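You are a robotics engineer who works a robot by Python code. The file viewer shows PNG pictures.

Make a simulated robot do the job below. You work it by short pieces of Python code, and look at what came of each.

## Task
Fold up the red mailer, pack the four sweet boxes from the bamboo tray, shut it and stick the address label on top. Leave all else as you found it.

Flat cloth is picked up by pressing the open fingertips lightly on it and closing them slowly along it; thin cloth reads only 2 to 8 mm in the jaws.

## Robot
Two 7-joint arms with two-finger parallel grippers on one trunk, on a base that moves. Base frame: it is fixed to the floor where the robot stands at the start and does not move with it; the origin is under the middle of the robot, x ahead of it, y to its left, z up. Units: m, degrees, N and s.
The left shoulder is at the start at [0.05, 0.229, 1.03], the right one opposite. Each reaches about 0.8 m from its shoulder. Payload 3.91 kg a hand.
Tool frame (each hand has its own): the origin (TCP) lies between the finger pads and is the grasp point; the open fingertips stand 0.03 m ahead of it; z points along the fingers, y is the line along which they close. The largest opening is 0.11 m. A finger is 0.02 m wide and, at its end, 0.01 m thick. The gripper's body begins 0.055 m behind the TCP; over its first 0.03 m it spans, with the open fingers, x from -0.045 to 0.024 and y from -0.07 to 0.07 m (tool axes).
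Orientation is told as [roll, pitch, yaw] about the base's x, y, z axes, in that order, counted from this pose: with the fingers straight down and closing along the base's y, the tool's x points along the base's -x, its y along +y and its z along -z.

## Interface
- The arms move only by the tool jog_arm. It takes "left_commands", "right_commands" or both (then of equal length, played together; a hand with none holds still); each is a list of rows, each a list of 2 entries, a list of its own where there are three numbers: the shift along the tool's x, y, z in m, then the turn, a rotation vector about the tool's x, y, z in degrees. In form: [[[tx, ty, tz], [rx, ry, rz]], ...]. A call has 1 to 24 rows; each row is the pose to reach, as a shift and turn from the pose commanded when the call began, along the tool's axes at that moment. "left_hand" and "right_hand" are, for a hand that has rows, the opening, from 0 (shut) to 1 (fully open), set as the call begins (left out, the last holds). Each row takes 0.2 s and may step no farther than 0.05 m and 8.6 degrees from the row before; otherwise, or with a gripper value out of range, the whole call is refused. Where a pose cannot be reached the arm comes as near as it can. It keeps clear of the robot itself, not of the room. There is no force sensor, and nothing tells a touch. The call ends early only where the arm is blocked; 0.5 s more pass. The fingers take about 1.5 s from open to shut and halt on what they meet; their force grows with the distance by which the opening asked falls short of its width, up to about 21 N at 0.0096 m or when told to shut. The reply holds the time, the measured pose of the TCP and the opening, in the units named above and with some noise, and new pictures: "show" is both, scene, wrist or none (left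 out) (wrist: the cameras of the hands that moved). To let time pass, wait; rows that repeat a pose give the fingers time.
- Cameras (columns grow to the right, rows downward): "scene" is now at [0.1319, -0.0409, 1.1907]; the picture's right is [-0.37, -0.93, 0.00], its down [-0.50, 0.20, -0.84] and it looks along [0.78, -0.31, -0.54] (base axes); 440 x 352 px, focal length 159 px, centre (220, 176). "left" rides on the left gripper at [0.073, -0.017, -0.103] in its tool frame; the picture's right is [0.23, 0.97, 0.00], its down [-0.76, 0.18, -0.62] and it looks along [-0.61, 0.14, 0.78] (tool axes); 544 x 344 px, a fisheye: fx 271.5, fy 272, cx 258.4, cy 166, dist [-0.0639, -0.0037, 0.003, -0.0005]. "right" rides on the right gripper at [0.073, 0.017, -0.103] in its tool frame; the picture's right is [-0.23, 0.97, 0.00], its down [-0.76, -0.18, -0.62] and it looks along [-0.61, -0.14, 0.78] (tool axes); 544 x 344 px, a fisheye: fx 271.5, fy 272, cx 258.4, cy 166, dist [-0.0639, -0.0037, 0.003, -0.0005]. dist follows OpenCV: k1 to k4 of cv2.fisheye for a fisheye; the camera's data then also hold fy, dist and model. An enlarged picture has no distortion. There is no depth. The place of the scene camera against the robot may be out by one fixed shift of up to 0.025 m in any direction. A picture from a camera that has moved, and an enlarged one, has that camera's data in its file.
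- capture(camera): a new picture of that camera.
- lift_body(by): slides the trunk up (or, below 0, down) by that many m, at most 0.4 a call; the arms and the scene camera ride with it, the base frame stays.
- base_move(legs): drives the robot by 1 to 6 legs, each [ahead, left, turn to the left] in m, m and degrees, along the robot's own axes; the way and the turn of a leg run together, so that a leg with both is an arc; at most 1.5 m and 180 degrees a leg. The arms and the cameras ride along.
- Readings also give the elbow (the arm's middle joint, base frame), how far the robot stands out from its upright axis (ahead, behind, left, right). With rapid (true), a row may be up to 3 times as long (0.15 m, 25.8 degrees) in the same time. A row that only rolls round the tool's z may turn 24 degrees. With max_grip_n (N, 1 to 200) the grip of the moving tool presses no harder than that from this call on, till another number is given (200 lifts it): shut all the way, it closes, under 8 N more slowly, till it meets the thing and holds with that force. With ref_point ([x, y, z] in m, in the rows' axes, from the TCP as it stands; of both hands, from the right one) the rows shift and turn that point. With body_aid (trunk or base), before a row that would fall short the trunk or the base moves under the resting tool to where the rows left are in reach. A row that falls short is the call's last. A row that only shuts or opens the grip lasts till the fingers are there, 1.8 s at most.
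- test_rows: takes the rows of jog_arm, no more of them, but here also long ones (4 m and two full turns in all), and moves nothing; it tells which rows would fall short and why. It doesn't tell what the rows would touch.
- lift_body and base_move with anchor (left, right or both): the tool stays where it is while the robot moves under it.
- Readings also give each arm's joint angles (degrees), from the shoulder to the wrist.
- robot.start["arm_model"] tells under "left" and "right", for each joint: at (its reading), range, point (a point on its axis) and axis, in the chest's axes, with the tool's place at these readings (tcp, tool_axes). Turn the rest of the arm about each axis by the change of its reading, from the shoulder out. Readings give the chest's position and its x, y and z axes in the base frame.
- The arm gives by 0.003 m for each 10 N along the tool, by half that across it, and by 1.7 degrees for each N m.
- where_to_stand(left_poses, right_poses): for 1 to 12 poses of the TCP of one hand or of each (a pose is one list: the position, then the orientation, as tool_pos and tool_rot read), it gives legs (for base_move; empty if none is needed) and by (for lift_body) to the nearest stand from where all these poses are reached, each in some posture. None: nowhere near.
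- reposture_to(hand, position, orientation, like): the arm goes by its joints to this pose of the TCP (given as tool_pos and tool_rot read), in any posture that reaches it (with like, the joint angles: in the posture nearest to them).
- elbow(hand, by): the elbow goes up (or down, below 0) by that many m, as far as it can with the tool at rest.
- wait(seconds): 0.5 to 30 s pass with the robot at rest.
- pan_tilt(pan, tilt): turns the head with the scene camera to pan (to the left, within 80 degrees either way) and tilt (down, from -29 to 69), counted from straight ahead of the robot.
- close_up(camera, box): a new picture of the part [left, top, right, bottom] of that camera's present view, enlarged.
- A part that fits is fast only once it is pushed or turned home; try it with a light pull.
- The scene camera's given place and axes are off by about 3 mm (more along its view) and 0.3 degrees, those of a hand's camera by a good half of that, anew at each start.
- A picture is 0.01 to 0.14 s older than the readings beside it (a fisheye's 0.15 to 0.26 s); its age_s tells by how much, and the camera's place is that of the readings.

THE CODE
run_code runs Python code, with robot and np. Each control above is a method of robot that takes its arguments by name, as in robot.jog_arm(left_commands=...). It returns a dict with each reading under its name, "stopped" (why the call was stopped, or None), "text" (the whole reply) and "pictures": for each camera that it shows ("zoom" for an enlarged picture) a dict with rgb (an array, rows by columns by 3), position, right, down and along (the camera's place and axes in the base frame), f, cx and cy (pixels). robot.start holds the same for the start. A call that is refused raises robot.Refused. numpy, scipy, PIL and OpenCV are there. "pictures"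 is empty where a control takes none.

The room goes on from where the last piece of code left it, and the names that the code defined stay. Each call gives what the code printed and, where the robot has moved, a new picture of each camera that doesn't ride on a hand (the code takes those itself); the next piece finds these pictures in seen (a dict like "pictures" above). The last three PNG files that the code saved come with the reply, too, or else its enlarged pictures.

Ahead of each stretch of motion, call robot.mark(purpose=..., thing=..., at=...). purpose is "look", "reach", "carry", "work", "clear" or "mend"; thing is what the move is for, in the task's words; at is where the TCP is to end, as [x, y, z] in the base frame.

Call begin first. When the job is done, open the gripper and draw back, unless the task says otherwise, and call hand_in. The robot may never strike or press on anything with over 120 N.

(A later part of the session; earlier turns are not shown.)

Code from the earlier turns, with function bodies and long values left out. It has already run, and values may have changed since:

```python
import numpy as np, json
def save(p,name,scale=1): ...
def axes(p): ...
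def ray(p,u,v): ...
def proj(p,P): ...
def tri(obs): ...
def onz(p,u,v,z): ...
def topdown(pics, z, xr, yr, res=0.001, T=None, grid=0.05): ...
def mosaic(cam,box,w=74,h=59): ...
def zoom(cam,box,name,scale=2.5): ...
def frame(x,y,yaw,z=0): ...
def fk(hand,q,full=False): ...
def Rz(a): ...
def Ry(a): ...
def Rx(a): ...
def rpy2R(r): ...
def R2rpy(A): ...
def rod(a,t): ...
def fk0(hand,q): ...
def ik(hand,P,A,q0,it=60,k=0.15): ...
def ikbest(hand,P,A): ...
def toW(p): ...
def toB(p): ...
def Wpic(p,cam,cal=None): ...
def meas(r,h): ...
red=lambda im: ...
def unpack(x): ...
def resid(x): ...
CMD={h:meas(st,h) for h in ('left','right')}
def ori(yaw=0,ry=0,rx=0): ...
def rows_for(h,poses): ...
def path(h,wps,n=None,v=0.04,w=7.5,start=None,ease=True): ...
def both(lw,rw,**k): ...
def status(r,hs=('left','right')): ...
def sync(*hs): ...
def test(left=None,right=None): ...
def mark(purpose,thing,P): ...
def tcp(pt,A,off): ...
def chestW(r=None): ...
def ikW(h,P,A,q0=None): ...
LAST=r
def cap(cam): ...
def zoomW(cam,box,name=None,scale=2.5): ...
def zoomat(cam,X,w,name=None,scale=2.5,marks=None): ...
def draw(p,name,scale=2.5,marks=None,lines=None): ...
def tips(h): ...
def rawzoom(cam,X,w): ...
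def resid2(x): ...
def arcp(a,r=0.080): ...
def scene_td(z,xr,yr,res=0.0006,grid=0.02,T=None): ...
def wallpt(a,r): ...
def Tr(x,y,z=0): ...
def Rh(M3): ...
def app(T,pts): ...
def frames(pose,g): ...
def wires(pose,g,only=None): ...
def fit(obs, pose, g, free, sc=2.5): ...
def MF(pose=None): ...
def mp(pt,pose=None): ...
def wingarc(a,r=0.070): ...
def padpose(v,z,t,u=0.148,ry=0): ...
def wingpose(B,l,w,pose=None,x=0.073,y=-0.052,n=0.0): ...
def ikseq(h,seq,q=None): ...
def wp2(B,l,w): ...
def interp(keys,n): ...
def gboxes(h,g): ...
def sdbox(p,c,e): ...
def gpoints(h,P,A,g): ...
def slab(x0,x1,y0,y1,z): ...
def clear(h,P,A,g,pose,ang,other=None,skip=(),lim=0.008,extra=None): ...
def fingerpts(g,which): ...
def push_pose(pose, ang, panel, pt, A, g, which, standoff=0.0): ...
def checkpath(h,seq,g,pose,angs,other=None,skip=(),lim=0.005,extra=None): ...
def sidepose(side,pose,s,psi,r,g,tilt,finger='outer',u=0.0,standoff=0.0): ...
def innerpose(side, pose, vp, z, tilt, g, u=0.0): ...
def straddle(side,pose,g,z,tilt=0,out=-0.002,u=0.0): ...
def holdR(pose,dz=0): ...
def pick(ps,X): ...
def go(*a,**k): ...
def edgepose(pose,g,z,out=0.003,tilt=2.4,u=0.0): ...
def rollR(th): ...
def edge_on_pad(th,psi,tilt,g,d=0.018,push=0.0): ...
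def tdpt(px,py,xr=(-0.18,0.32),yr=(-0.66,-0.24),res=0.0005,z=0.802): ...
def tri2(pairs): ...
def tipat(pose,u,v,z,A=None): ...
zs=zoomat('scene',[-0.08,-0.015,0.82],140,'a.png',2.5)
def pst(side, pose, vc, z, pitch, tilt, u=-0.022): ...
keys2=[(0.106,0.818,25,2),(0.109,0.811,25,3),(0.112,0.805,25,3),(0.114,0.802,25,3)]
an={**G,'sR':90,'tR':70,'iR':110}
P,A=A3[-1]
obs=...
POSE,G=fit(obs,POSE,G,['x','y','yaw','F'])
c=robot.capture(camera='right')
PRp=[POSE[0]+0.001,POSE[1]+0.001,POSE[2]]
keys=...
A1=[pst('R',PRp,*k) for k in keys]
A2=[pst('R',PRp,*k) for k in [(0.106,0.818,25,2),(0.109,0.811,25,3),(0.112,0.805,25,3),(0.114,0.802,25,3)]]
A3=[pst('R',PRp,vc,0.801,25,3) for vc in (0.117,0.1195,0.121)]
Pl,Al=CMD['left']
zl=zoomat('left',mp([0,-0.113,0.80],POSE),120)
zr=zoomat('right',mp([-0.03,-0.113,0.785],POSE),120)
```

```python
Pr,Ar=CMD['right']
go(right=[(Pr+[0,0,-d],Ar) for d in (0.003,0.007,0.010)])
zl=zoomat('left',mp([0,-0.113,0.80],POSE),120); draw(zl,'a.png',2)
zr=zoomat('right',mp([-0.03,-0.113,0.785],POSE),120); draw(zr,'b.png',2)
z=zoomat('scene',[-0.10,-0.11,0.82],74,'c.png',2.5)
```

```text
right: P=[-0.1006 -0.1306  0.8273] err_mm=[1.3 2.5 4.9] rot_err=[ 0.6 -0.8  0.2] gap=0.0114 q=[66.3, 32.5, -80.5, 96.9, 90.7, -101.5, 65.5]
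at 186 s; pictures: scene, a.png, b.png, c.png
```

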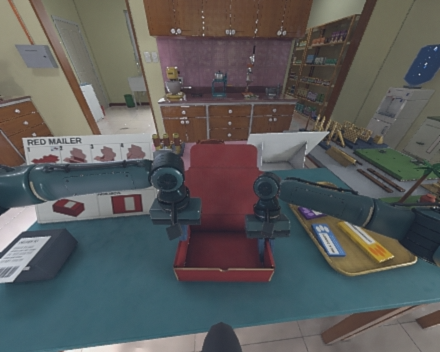

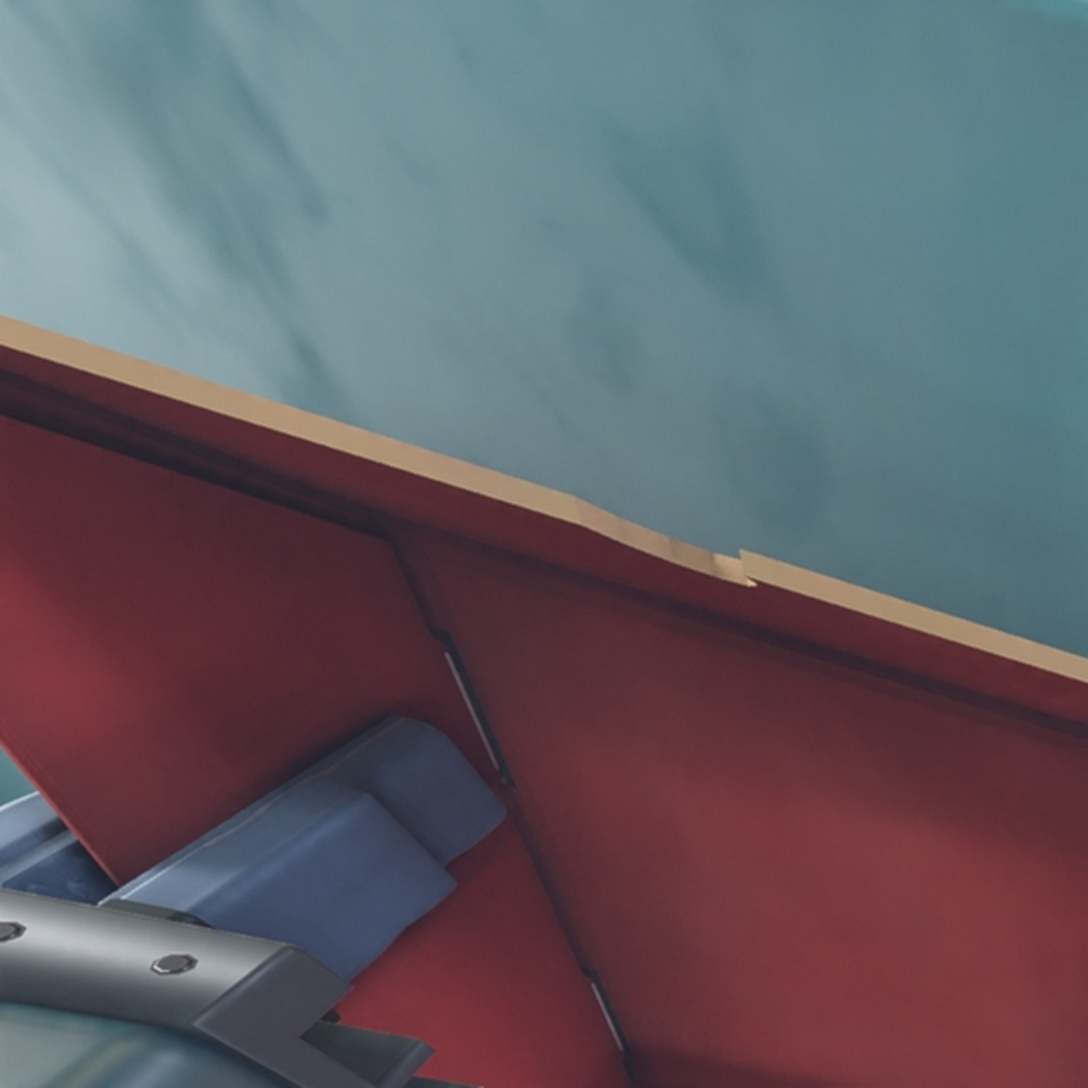

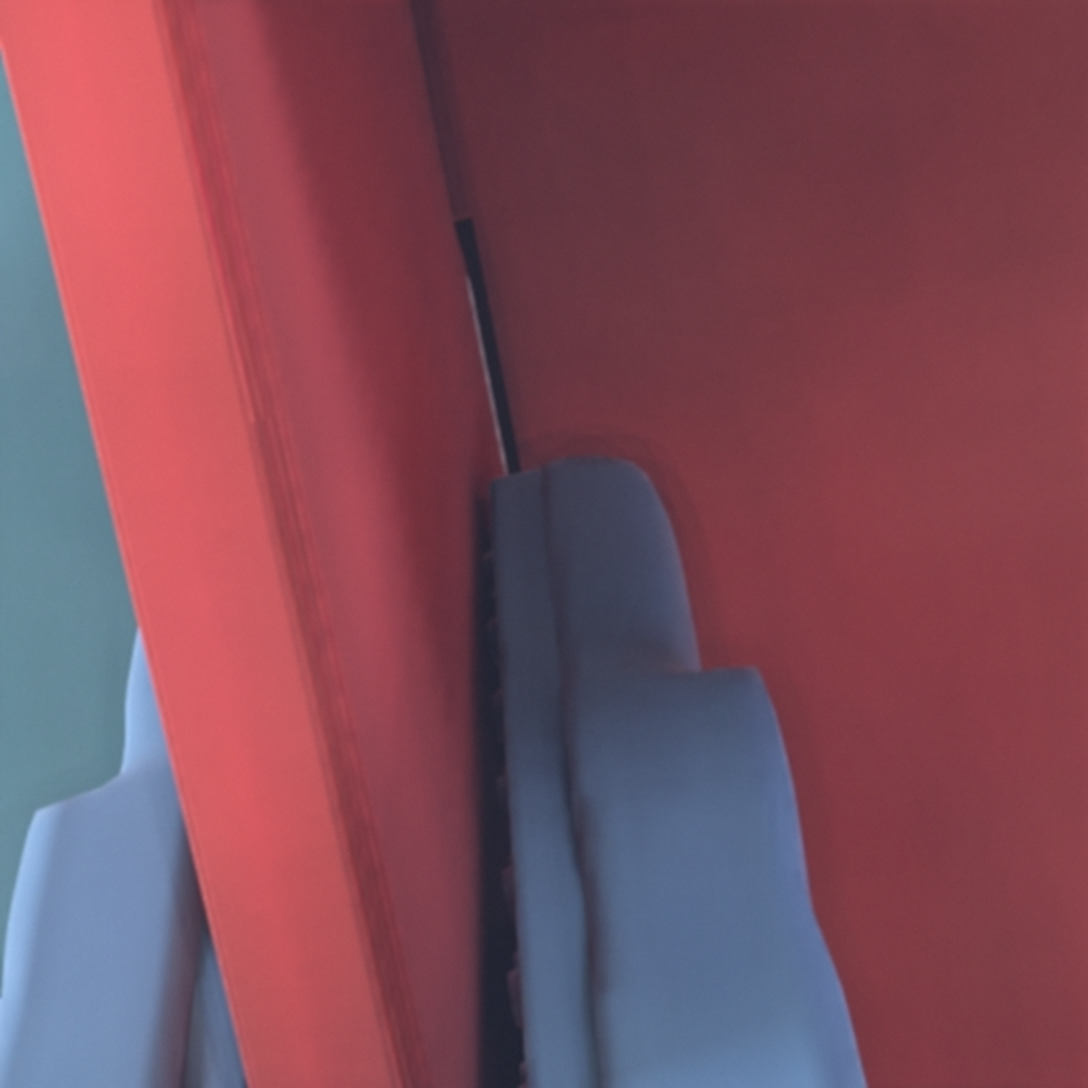

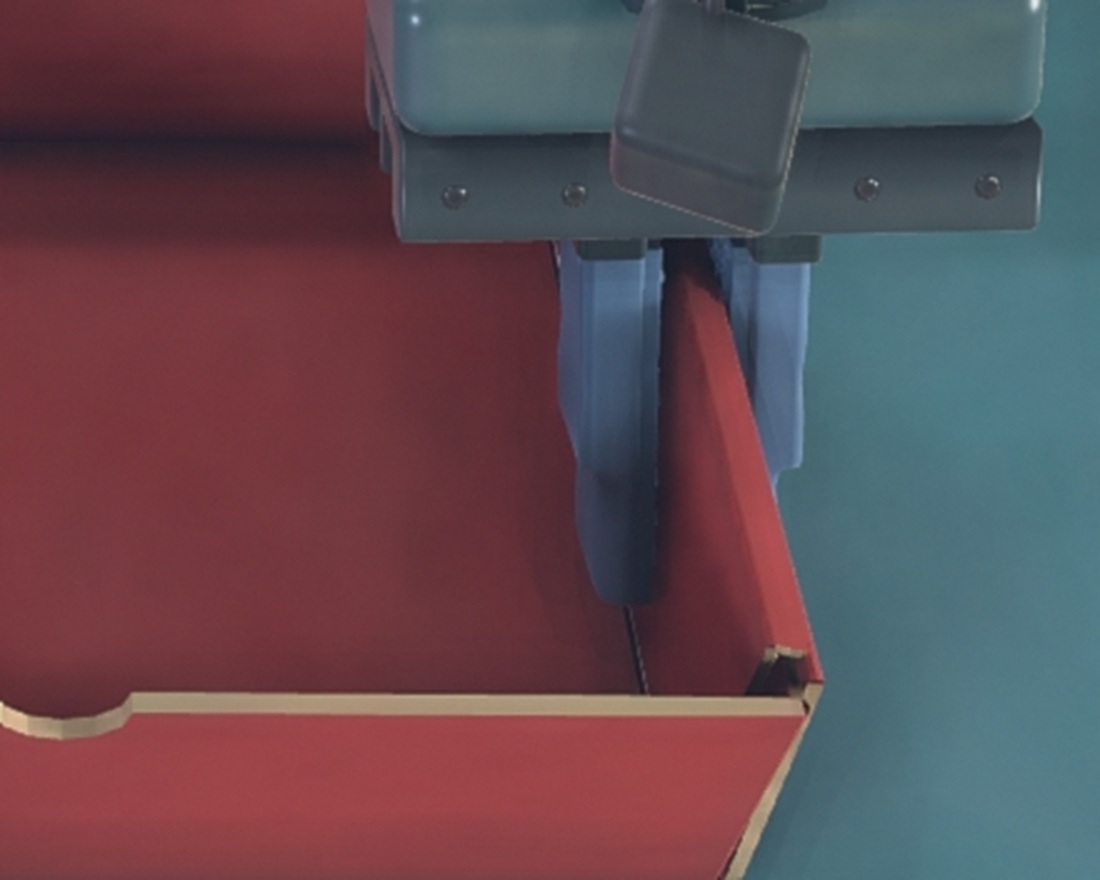

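```python
def bright(p,name,k=2.2,scale=2):
    q=dict(p); q['rgb']=np.clip(p['rgb'].astype(float)*k,0,255).astype(np.uint8); draw(q,name,scale)
z=zoomat('left',mp([-0.04,-0.113,0.785],POSE),40); bright(z,'a.png')
z=zoomat('right',mp([-0.055,-0.113,0.785],POSE),50); bright(z,'b.png')
z=zoomat('right',mp([-0.04,0.113,0.785],POSE),50); bright(z,'c.png')
```

```text
at 186 s; pictures: a.png, b.png, c.png
```

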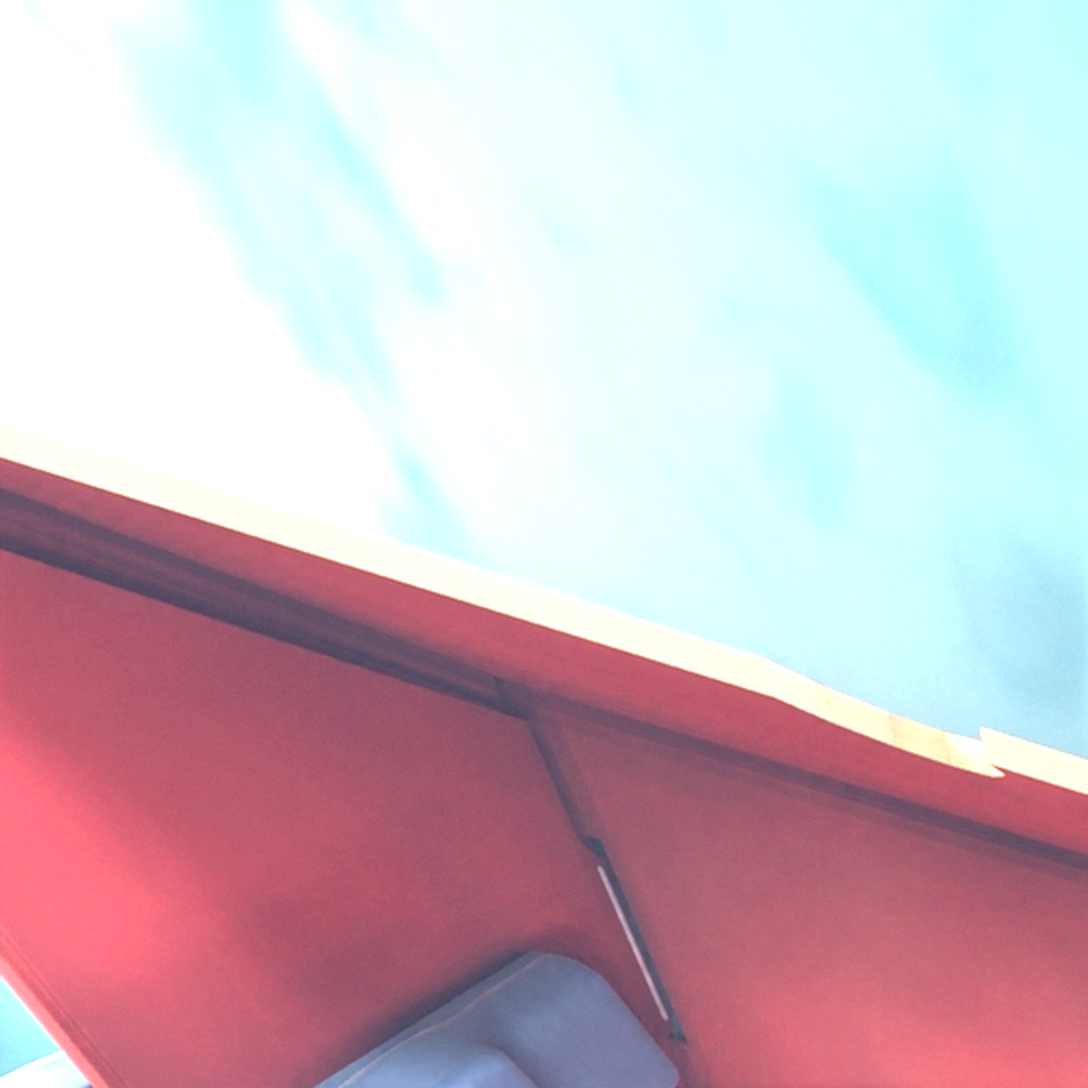

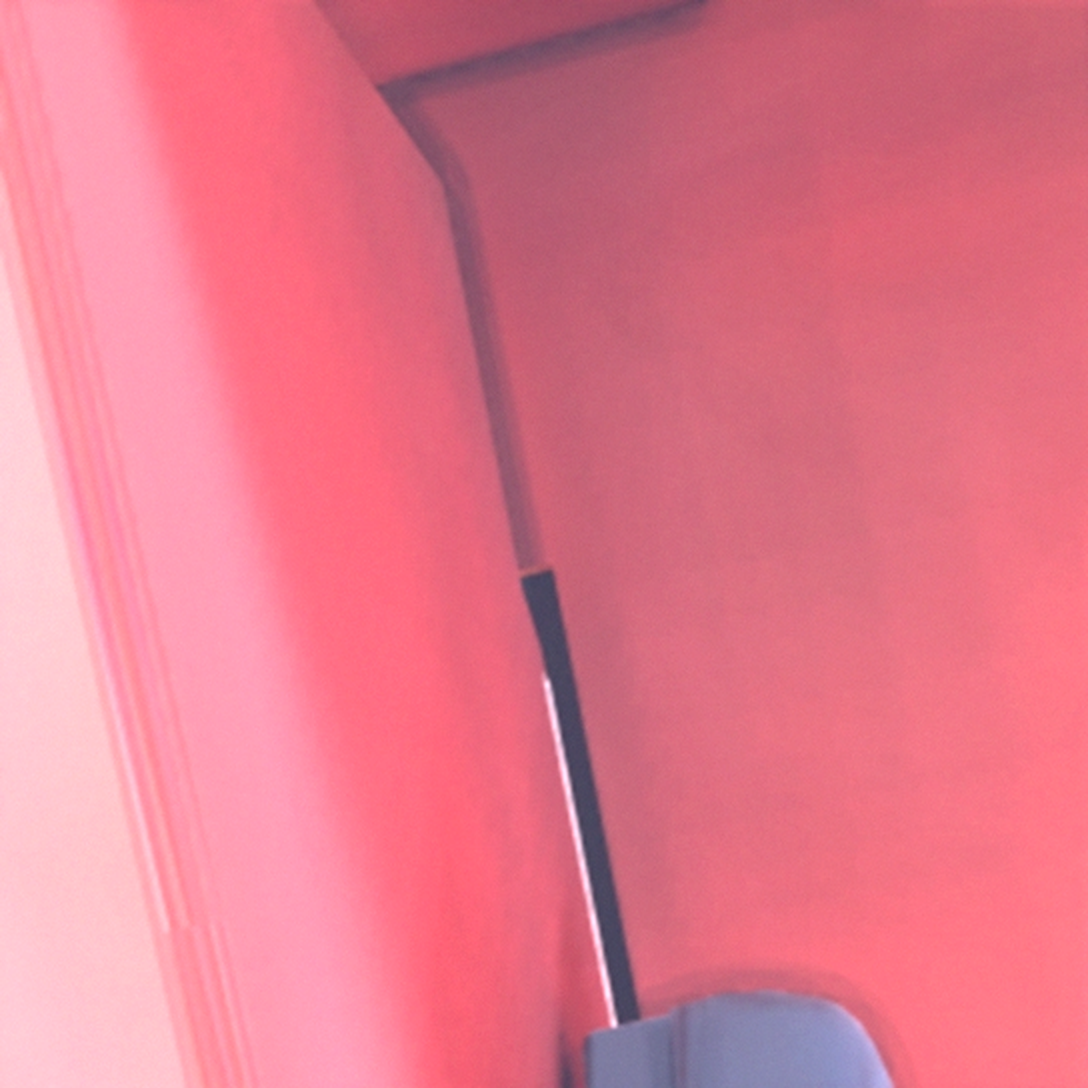

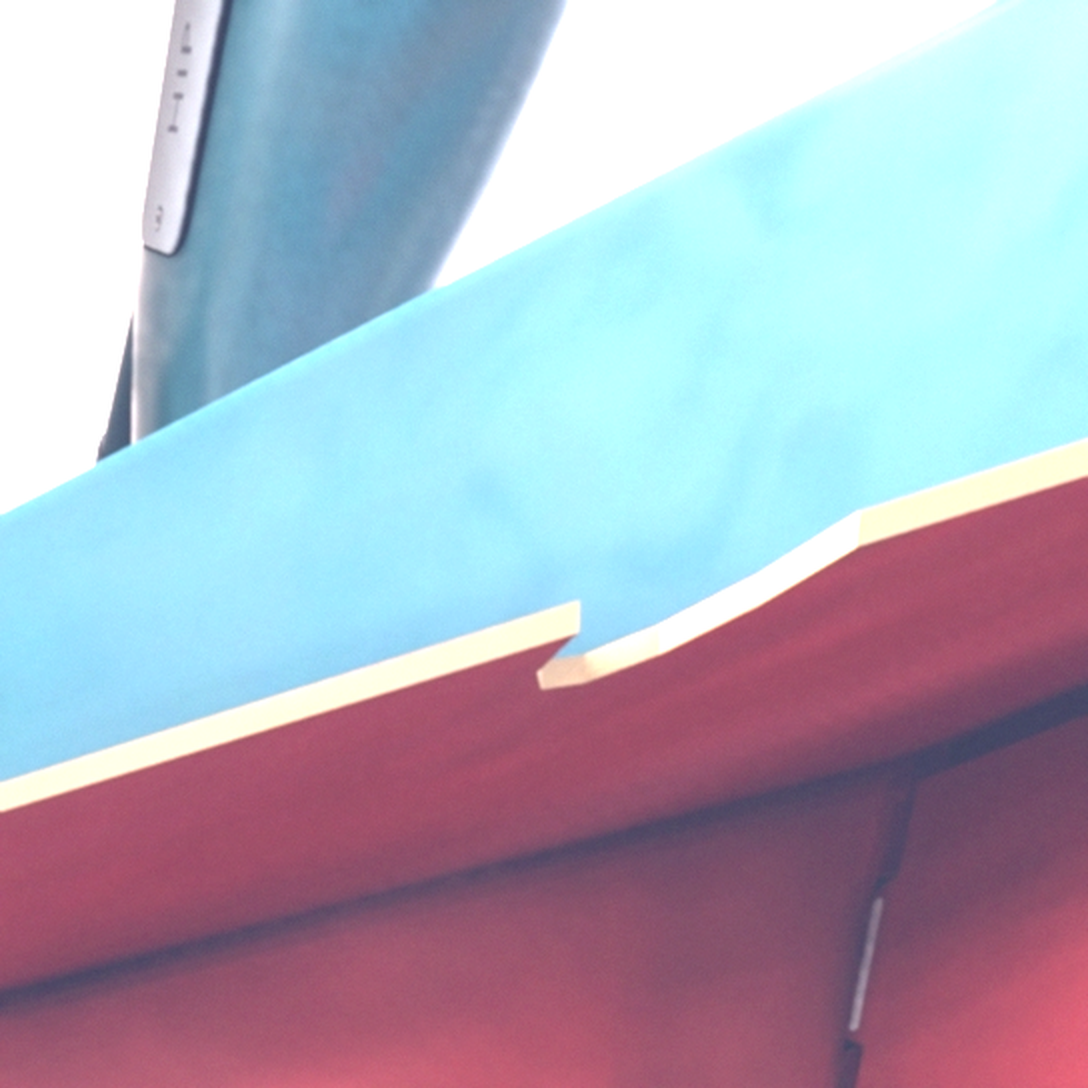

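```python
PrP=Pr.copy()
go(right=[(PrP+[0,0,-0.007],Ar),(PrP+[0,0,-0.004],Ar),(PrP+[0,0,-0.0035],Ar)],rh=0.019/0.11)
zl=zoomat('left',mp([0,-0.113,0.80],POSE),120); bright(zl,'a.png',1.5)
z=zoomat('right',mp([-0.055,-0.113,0.785],POSE),50); bright(z,'b.png')
```

```text
right: P=[-0.1008 -0.1322  0.8296] err_mm=[1.1 0.9 0.7] rot_err=[-0.  -0.4  0. ] gap=0.0189 q=[66.5, 32.4, -80.5, 96.8, 91.2, -102.2, 66.0]
at 187 s; pictures: scene, a.png, b.png
```

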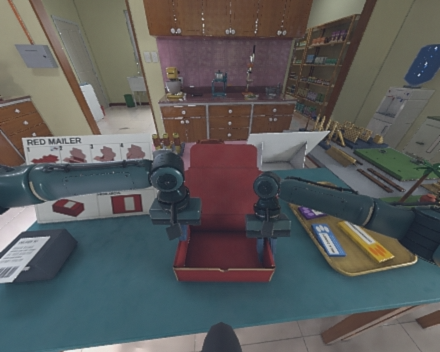

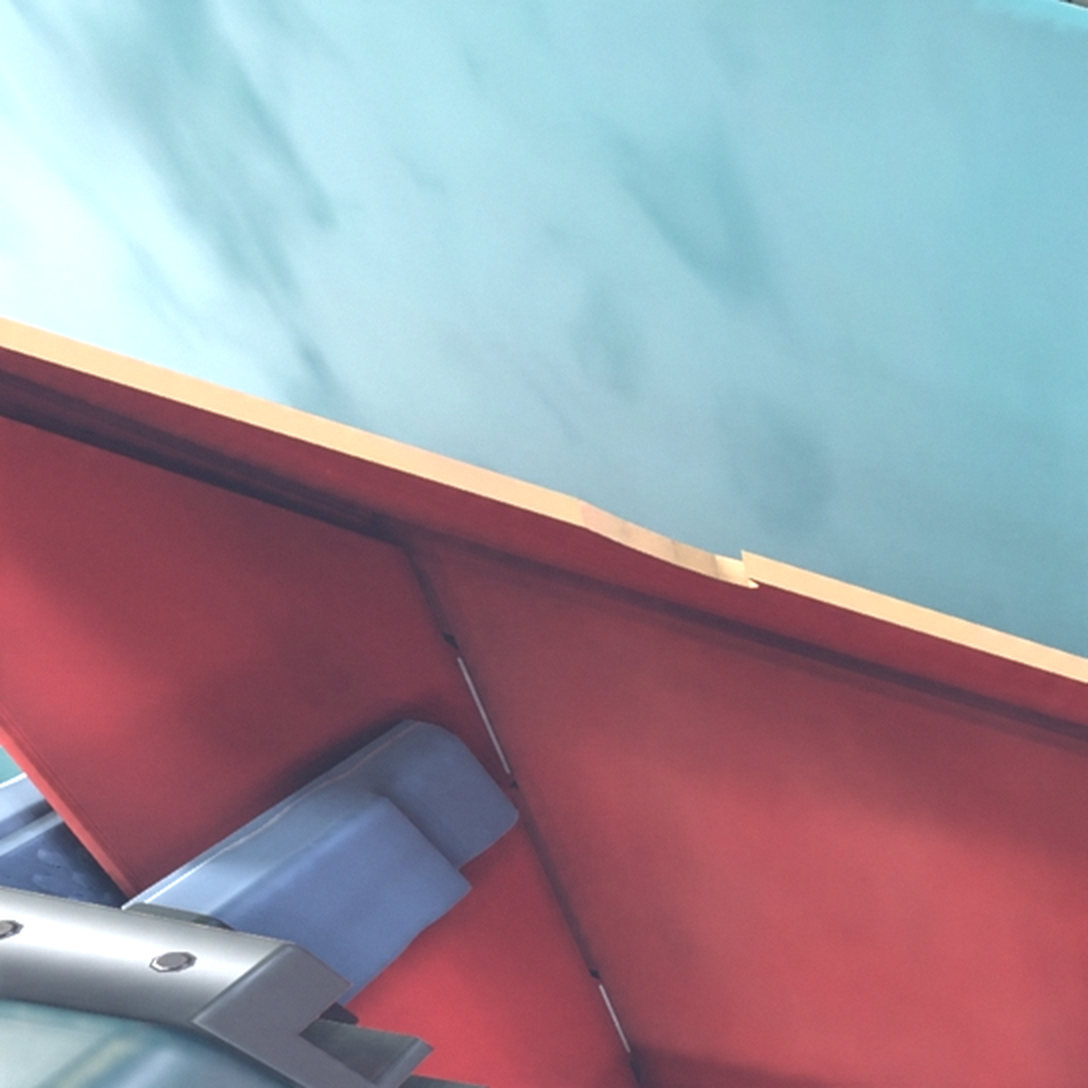

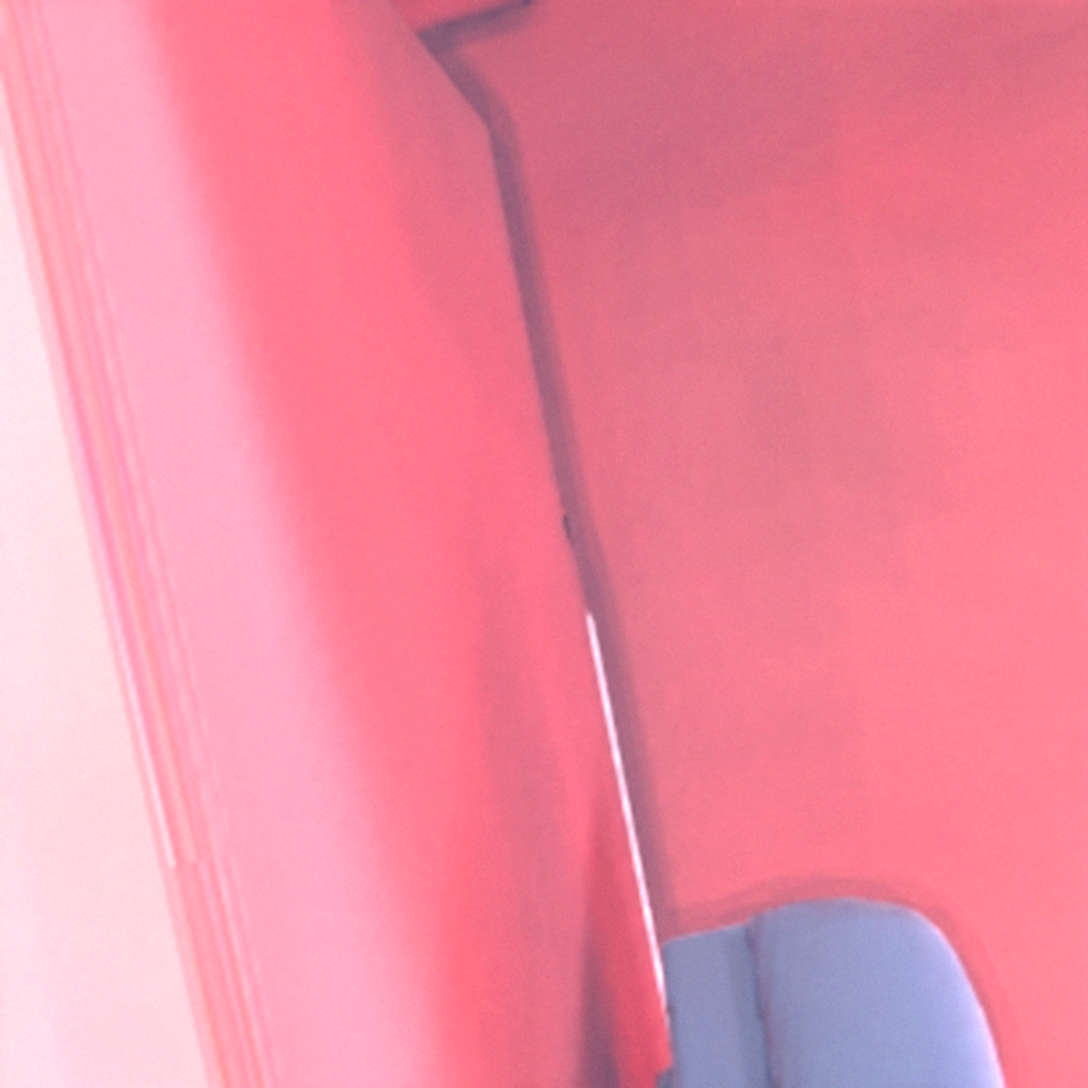

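```python
fl=cap('left'); fr=cap('right')
pl=zoomW('left',[0,0,260,260]); pr=zoomW('right',[284,0,544,260])
bright(pl,'a.png',1.4); bright(pr,'b.png',1.4)
print(pl['position'],pr['position'],pl['f'],pl['rgb'].shape)
```

```text
[-0.1568  0.0779  0.9951] [-0.1263 -0.1113  0.9545] 193.4 (544, 544, 3)
at 187 s; pictures: a.png, b.png
```

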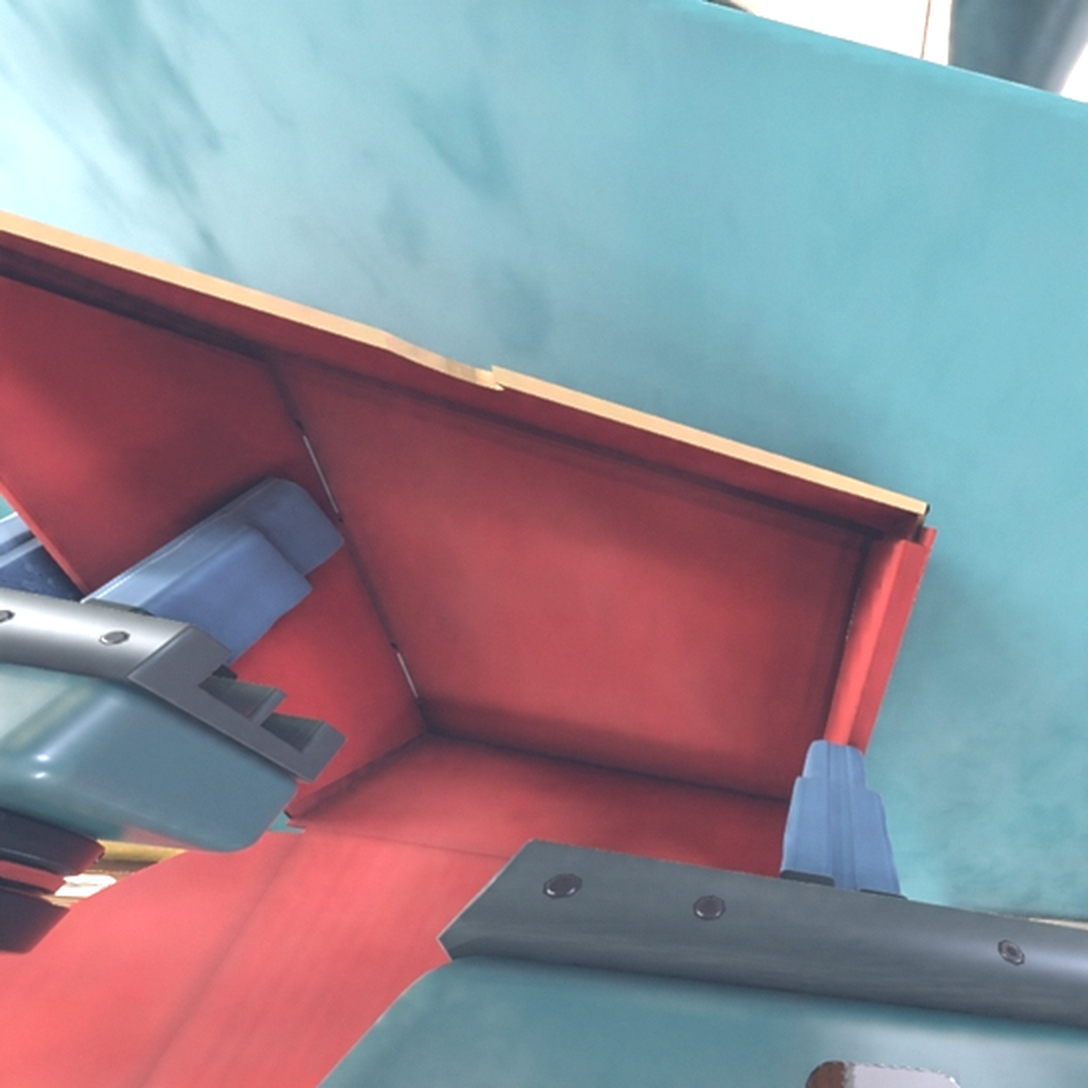

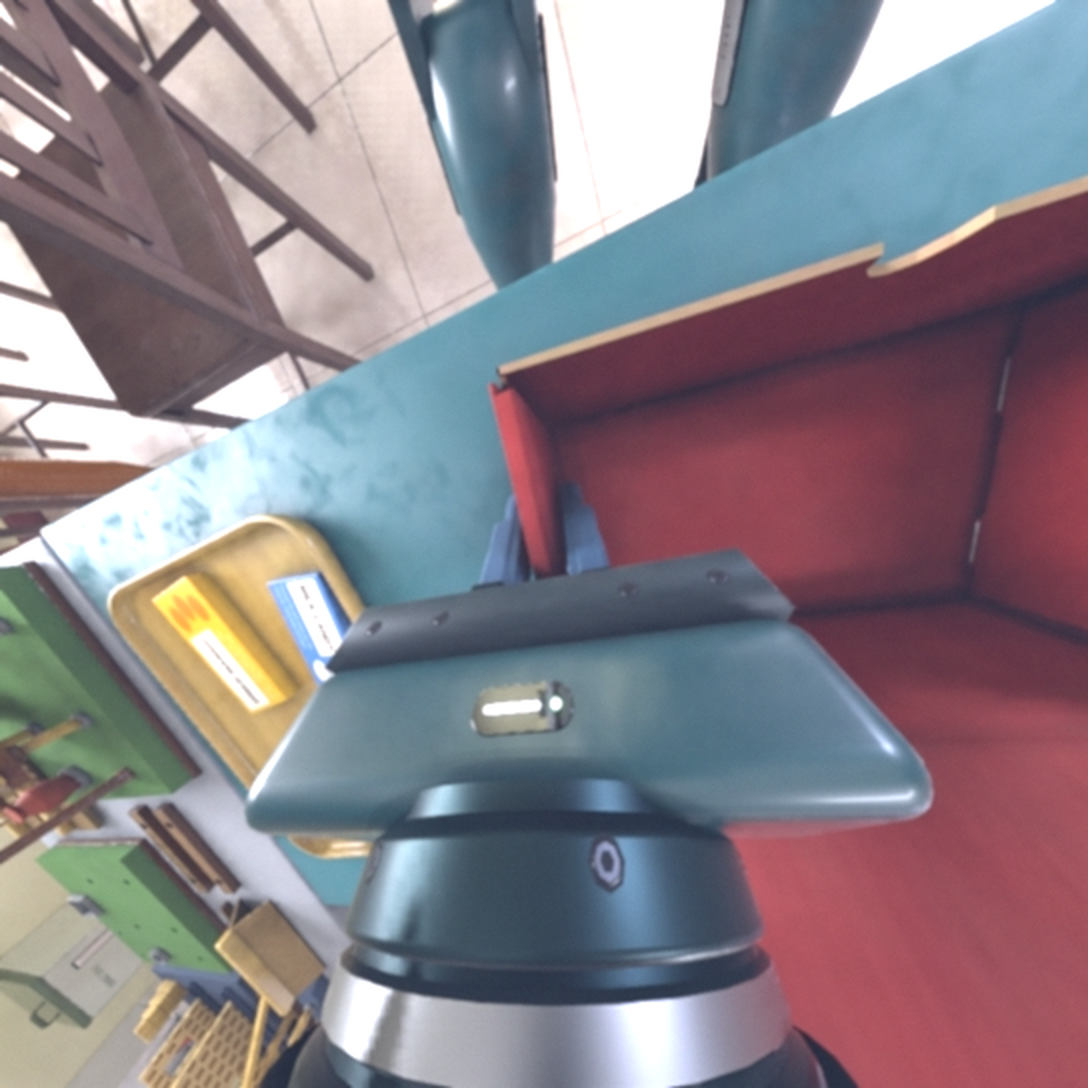

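```python
for nm,a,b in (('notch L',(494,366),(995,205)),('notch R',(385,333),(882,243)),('white L near',(852,607),(1010,358)),('white L far',(848,640),(1000,410))):
    print(nm,tri([(pl,a[0]/2,a[1]/2),(pr,b[0]/2,b[1]/2)]))
print(np.round(tips('left'),4))
zs=zoomat('scene',mp([-0.075,0.118,0.86],POSE),24); bright(zs,'a.png',1.3,2.5)
zs=zoomat('scene',mp([-0.075,-0.118,0.86],POSE),24); bright(zs,'b.png',1.3,2.5)
z=zoomat('left',mp([0.075,-0.118,0.86],POSE),40); bright(z,'c.png',1.3)
```

```text
notch L (array([-0.1669, -0.0024,  0.8591]), [0.0002, 0.0002])
notch R (array([-0.1668, -0.0246,  0.8587]), [0.0002, 0.0002])
white L near (array([-0.1318,  0.0962,  0.7864]), [0.0036, 0.0036])
white L far (array([-0.1125,  0.0991,  0.7826]), [0.0005, 0.0005])
[[-0.0934  0.0977  0.863 ]
 [-0.0933  0.1077  0.863 ]
 [-0.0734  0.0975  0.863 ]
 [-0.0733  0.1075  0.863 ]
 [-0.0934  0.0977  0.863 ]
 [-0.0935  0.0877  0.863 ]
 [-0.0734  0.0975  0.863 ]
 [-0.0735  0.0875  0.863 ]]
at 187 s; pictures: a.png, b.png, c.png
```

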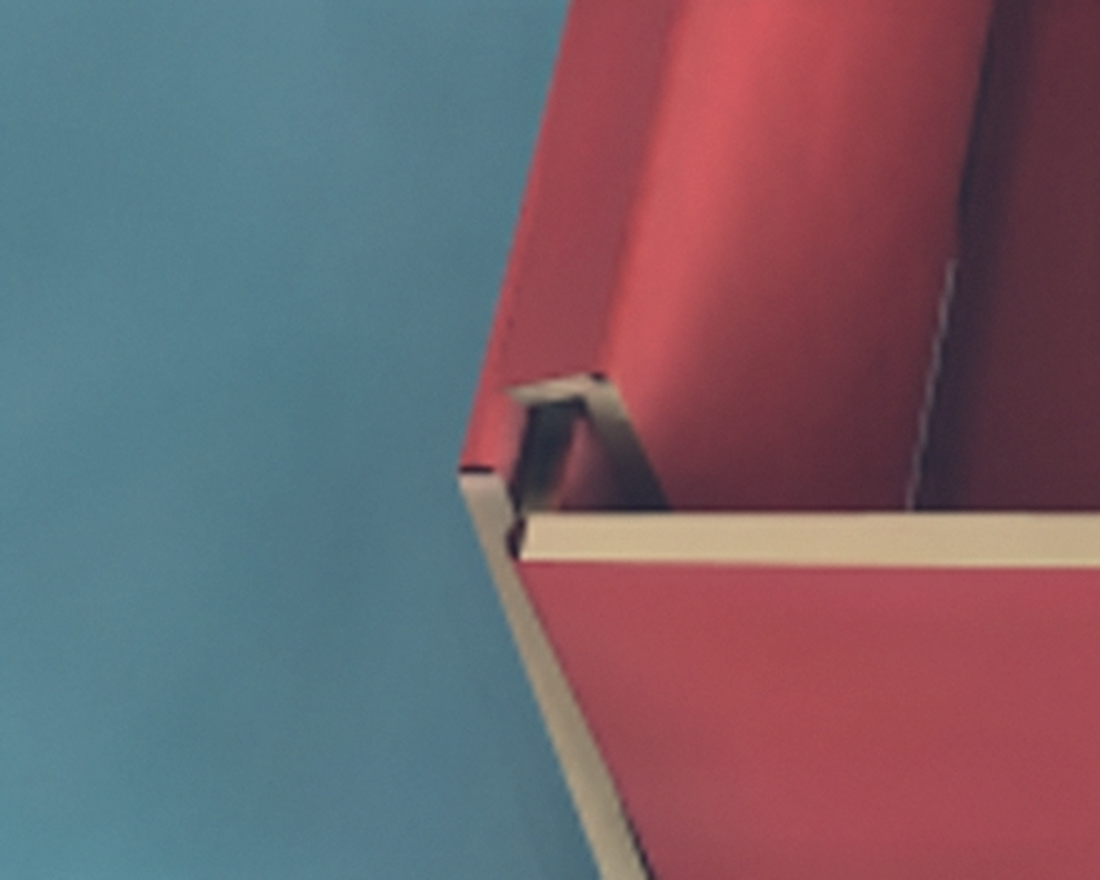

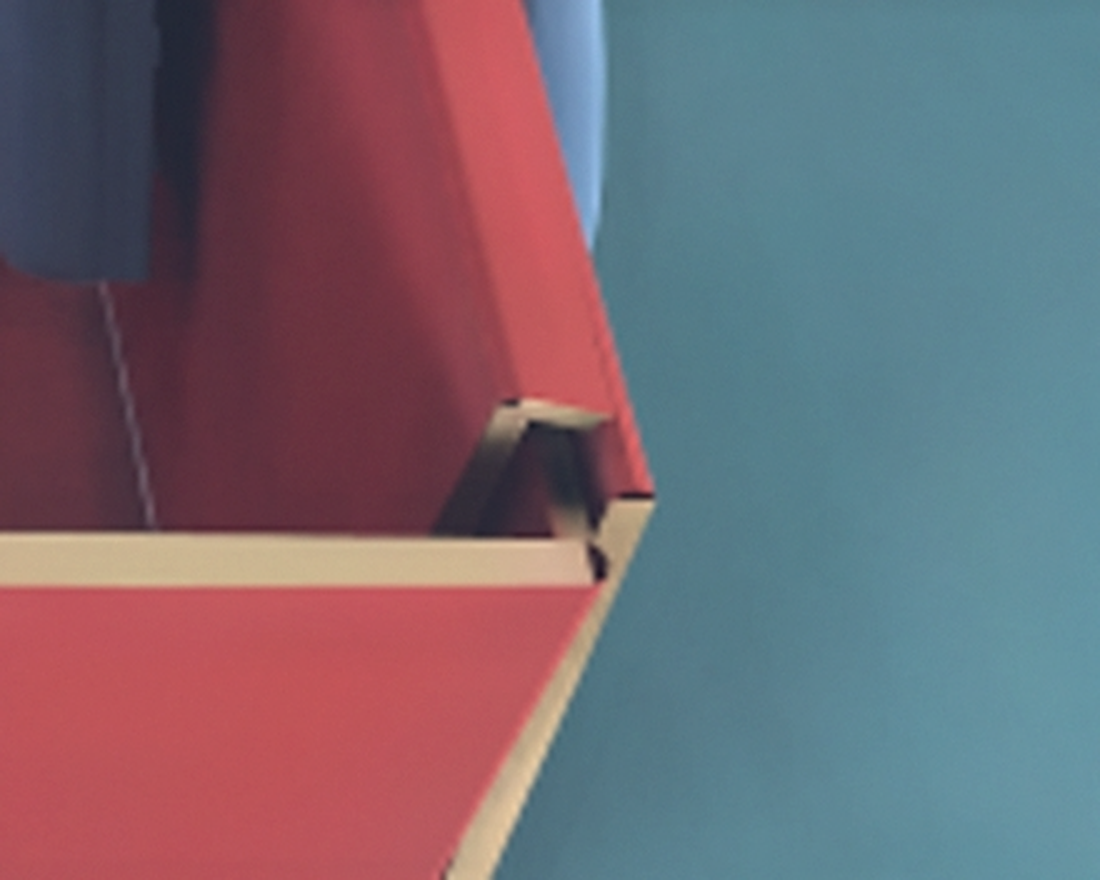

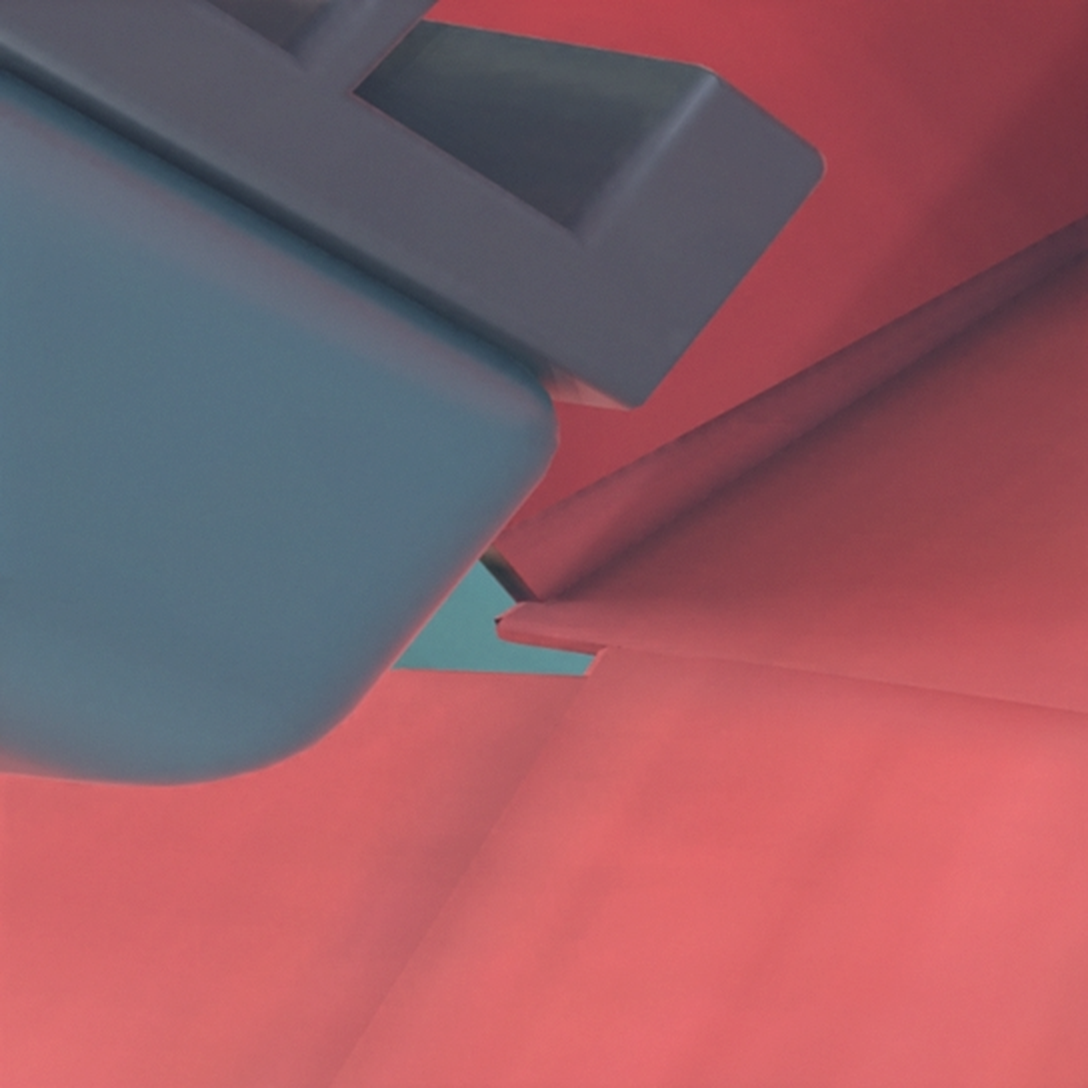

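```python
Pl,Al=CMD['left']; print(Pl, meas(LAST,'left')[0])
go(left=[(Pl+[0,0,-d],Al) for d in (0.004,0.007,0.009)],right=[(PrP+[0,0,-d],Ar) for d in (0.006,0.0075,0.0075)])
z=zoomat('right',mp([-0.04,0.113,0.785],POSE),50); bright(z,'c.png')
go(right=[(PrP+[0,0,-0.0075],Ar)],rh=0,grip=7.5)
zl=zoomat('left',mp([0,-0.113,0.80],POSE),120); bright(zl,'a.png',1.5)
z=zoomat('right',mp([-0.055,-0.113,0.785],POSE),50); bright(z,'b.png')
```

```text
[-0.0833  0.0982  0.8875] [-0.0834  0.0977  0.893 ]
left: P=[-0.0827  0.0981  0.8886] err_mm=[ 0.7 -0.1 10.1] rot_err=[-0.2  0.  -0.3] gap=0.0 q=[83.8, 35.1, -90.4, 113.3, 83.9, -88.2, 77.8]
right: P=[-0.1007 -0.1305  0.8274] err_mm=[1.2 2.6 2.5] rot_err=[ 0.2 -0.9 -0.2] gap=0.0189 q=[67.2, 32.5, -81.7, 96.7, 91.3, -101.1, 65.9]
right: P=[-0.1005 -0.1314  0.8268] err_mm=[1.4 1.7 1.9] rot_err=[ 0.5 -1.  -0.4] gap=0.0108 q=[67.1, 32.6, -81.6, 96.8, 91.3, -100.7, 65.9]
at 189 s; pictures: scene, c.png, a.png, b.png
```

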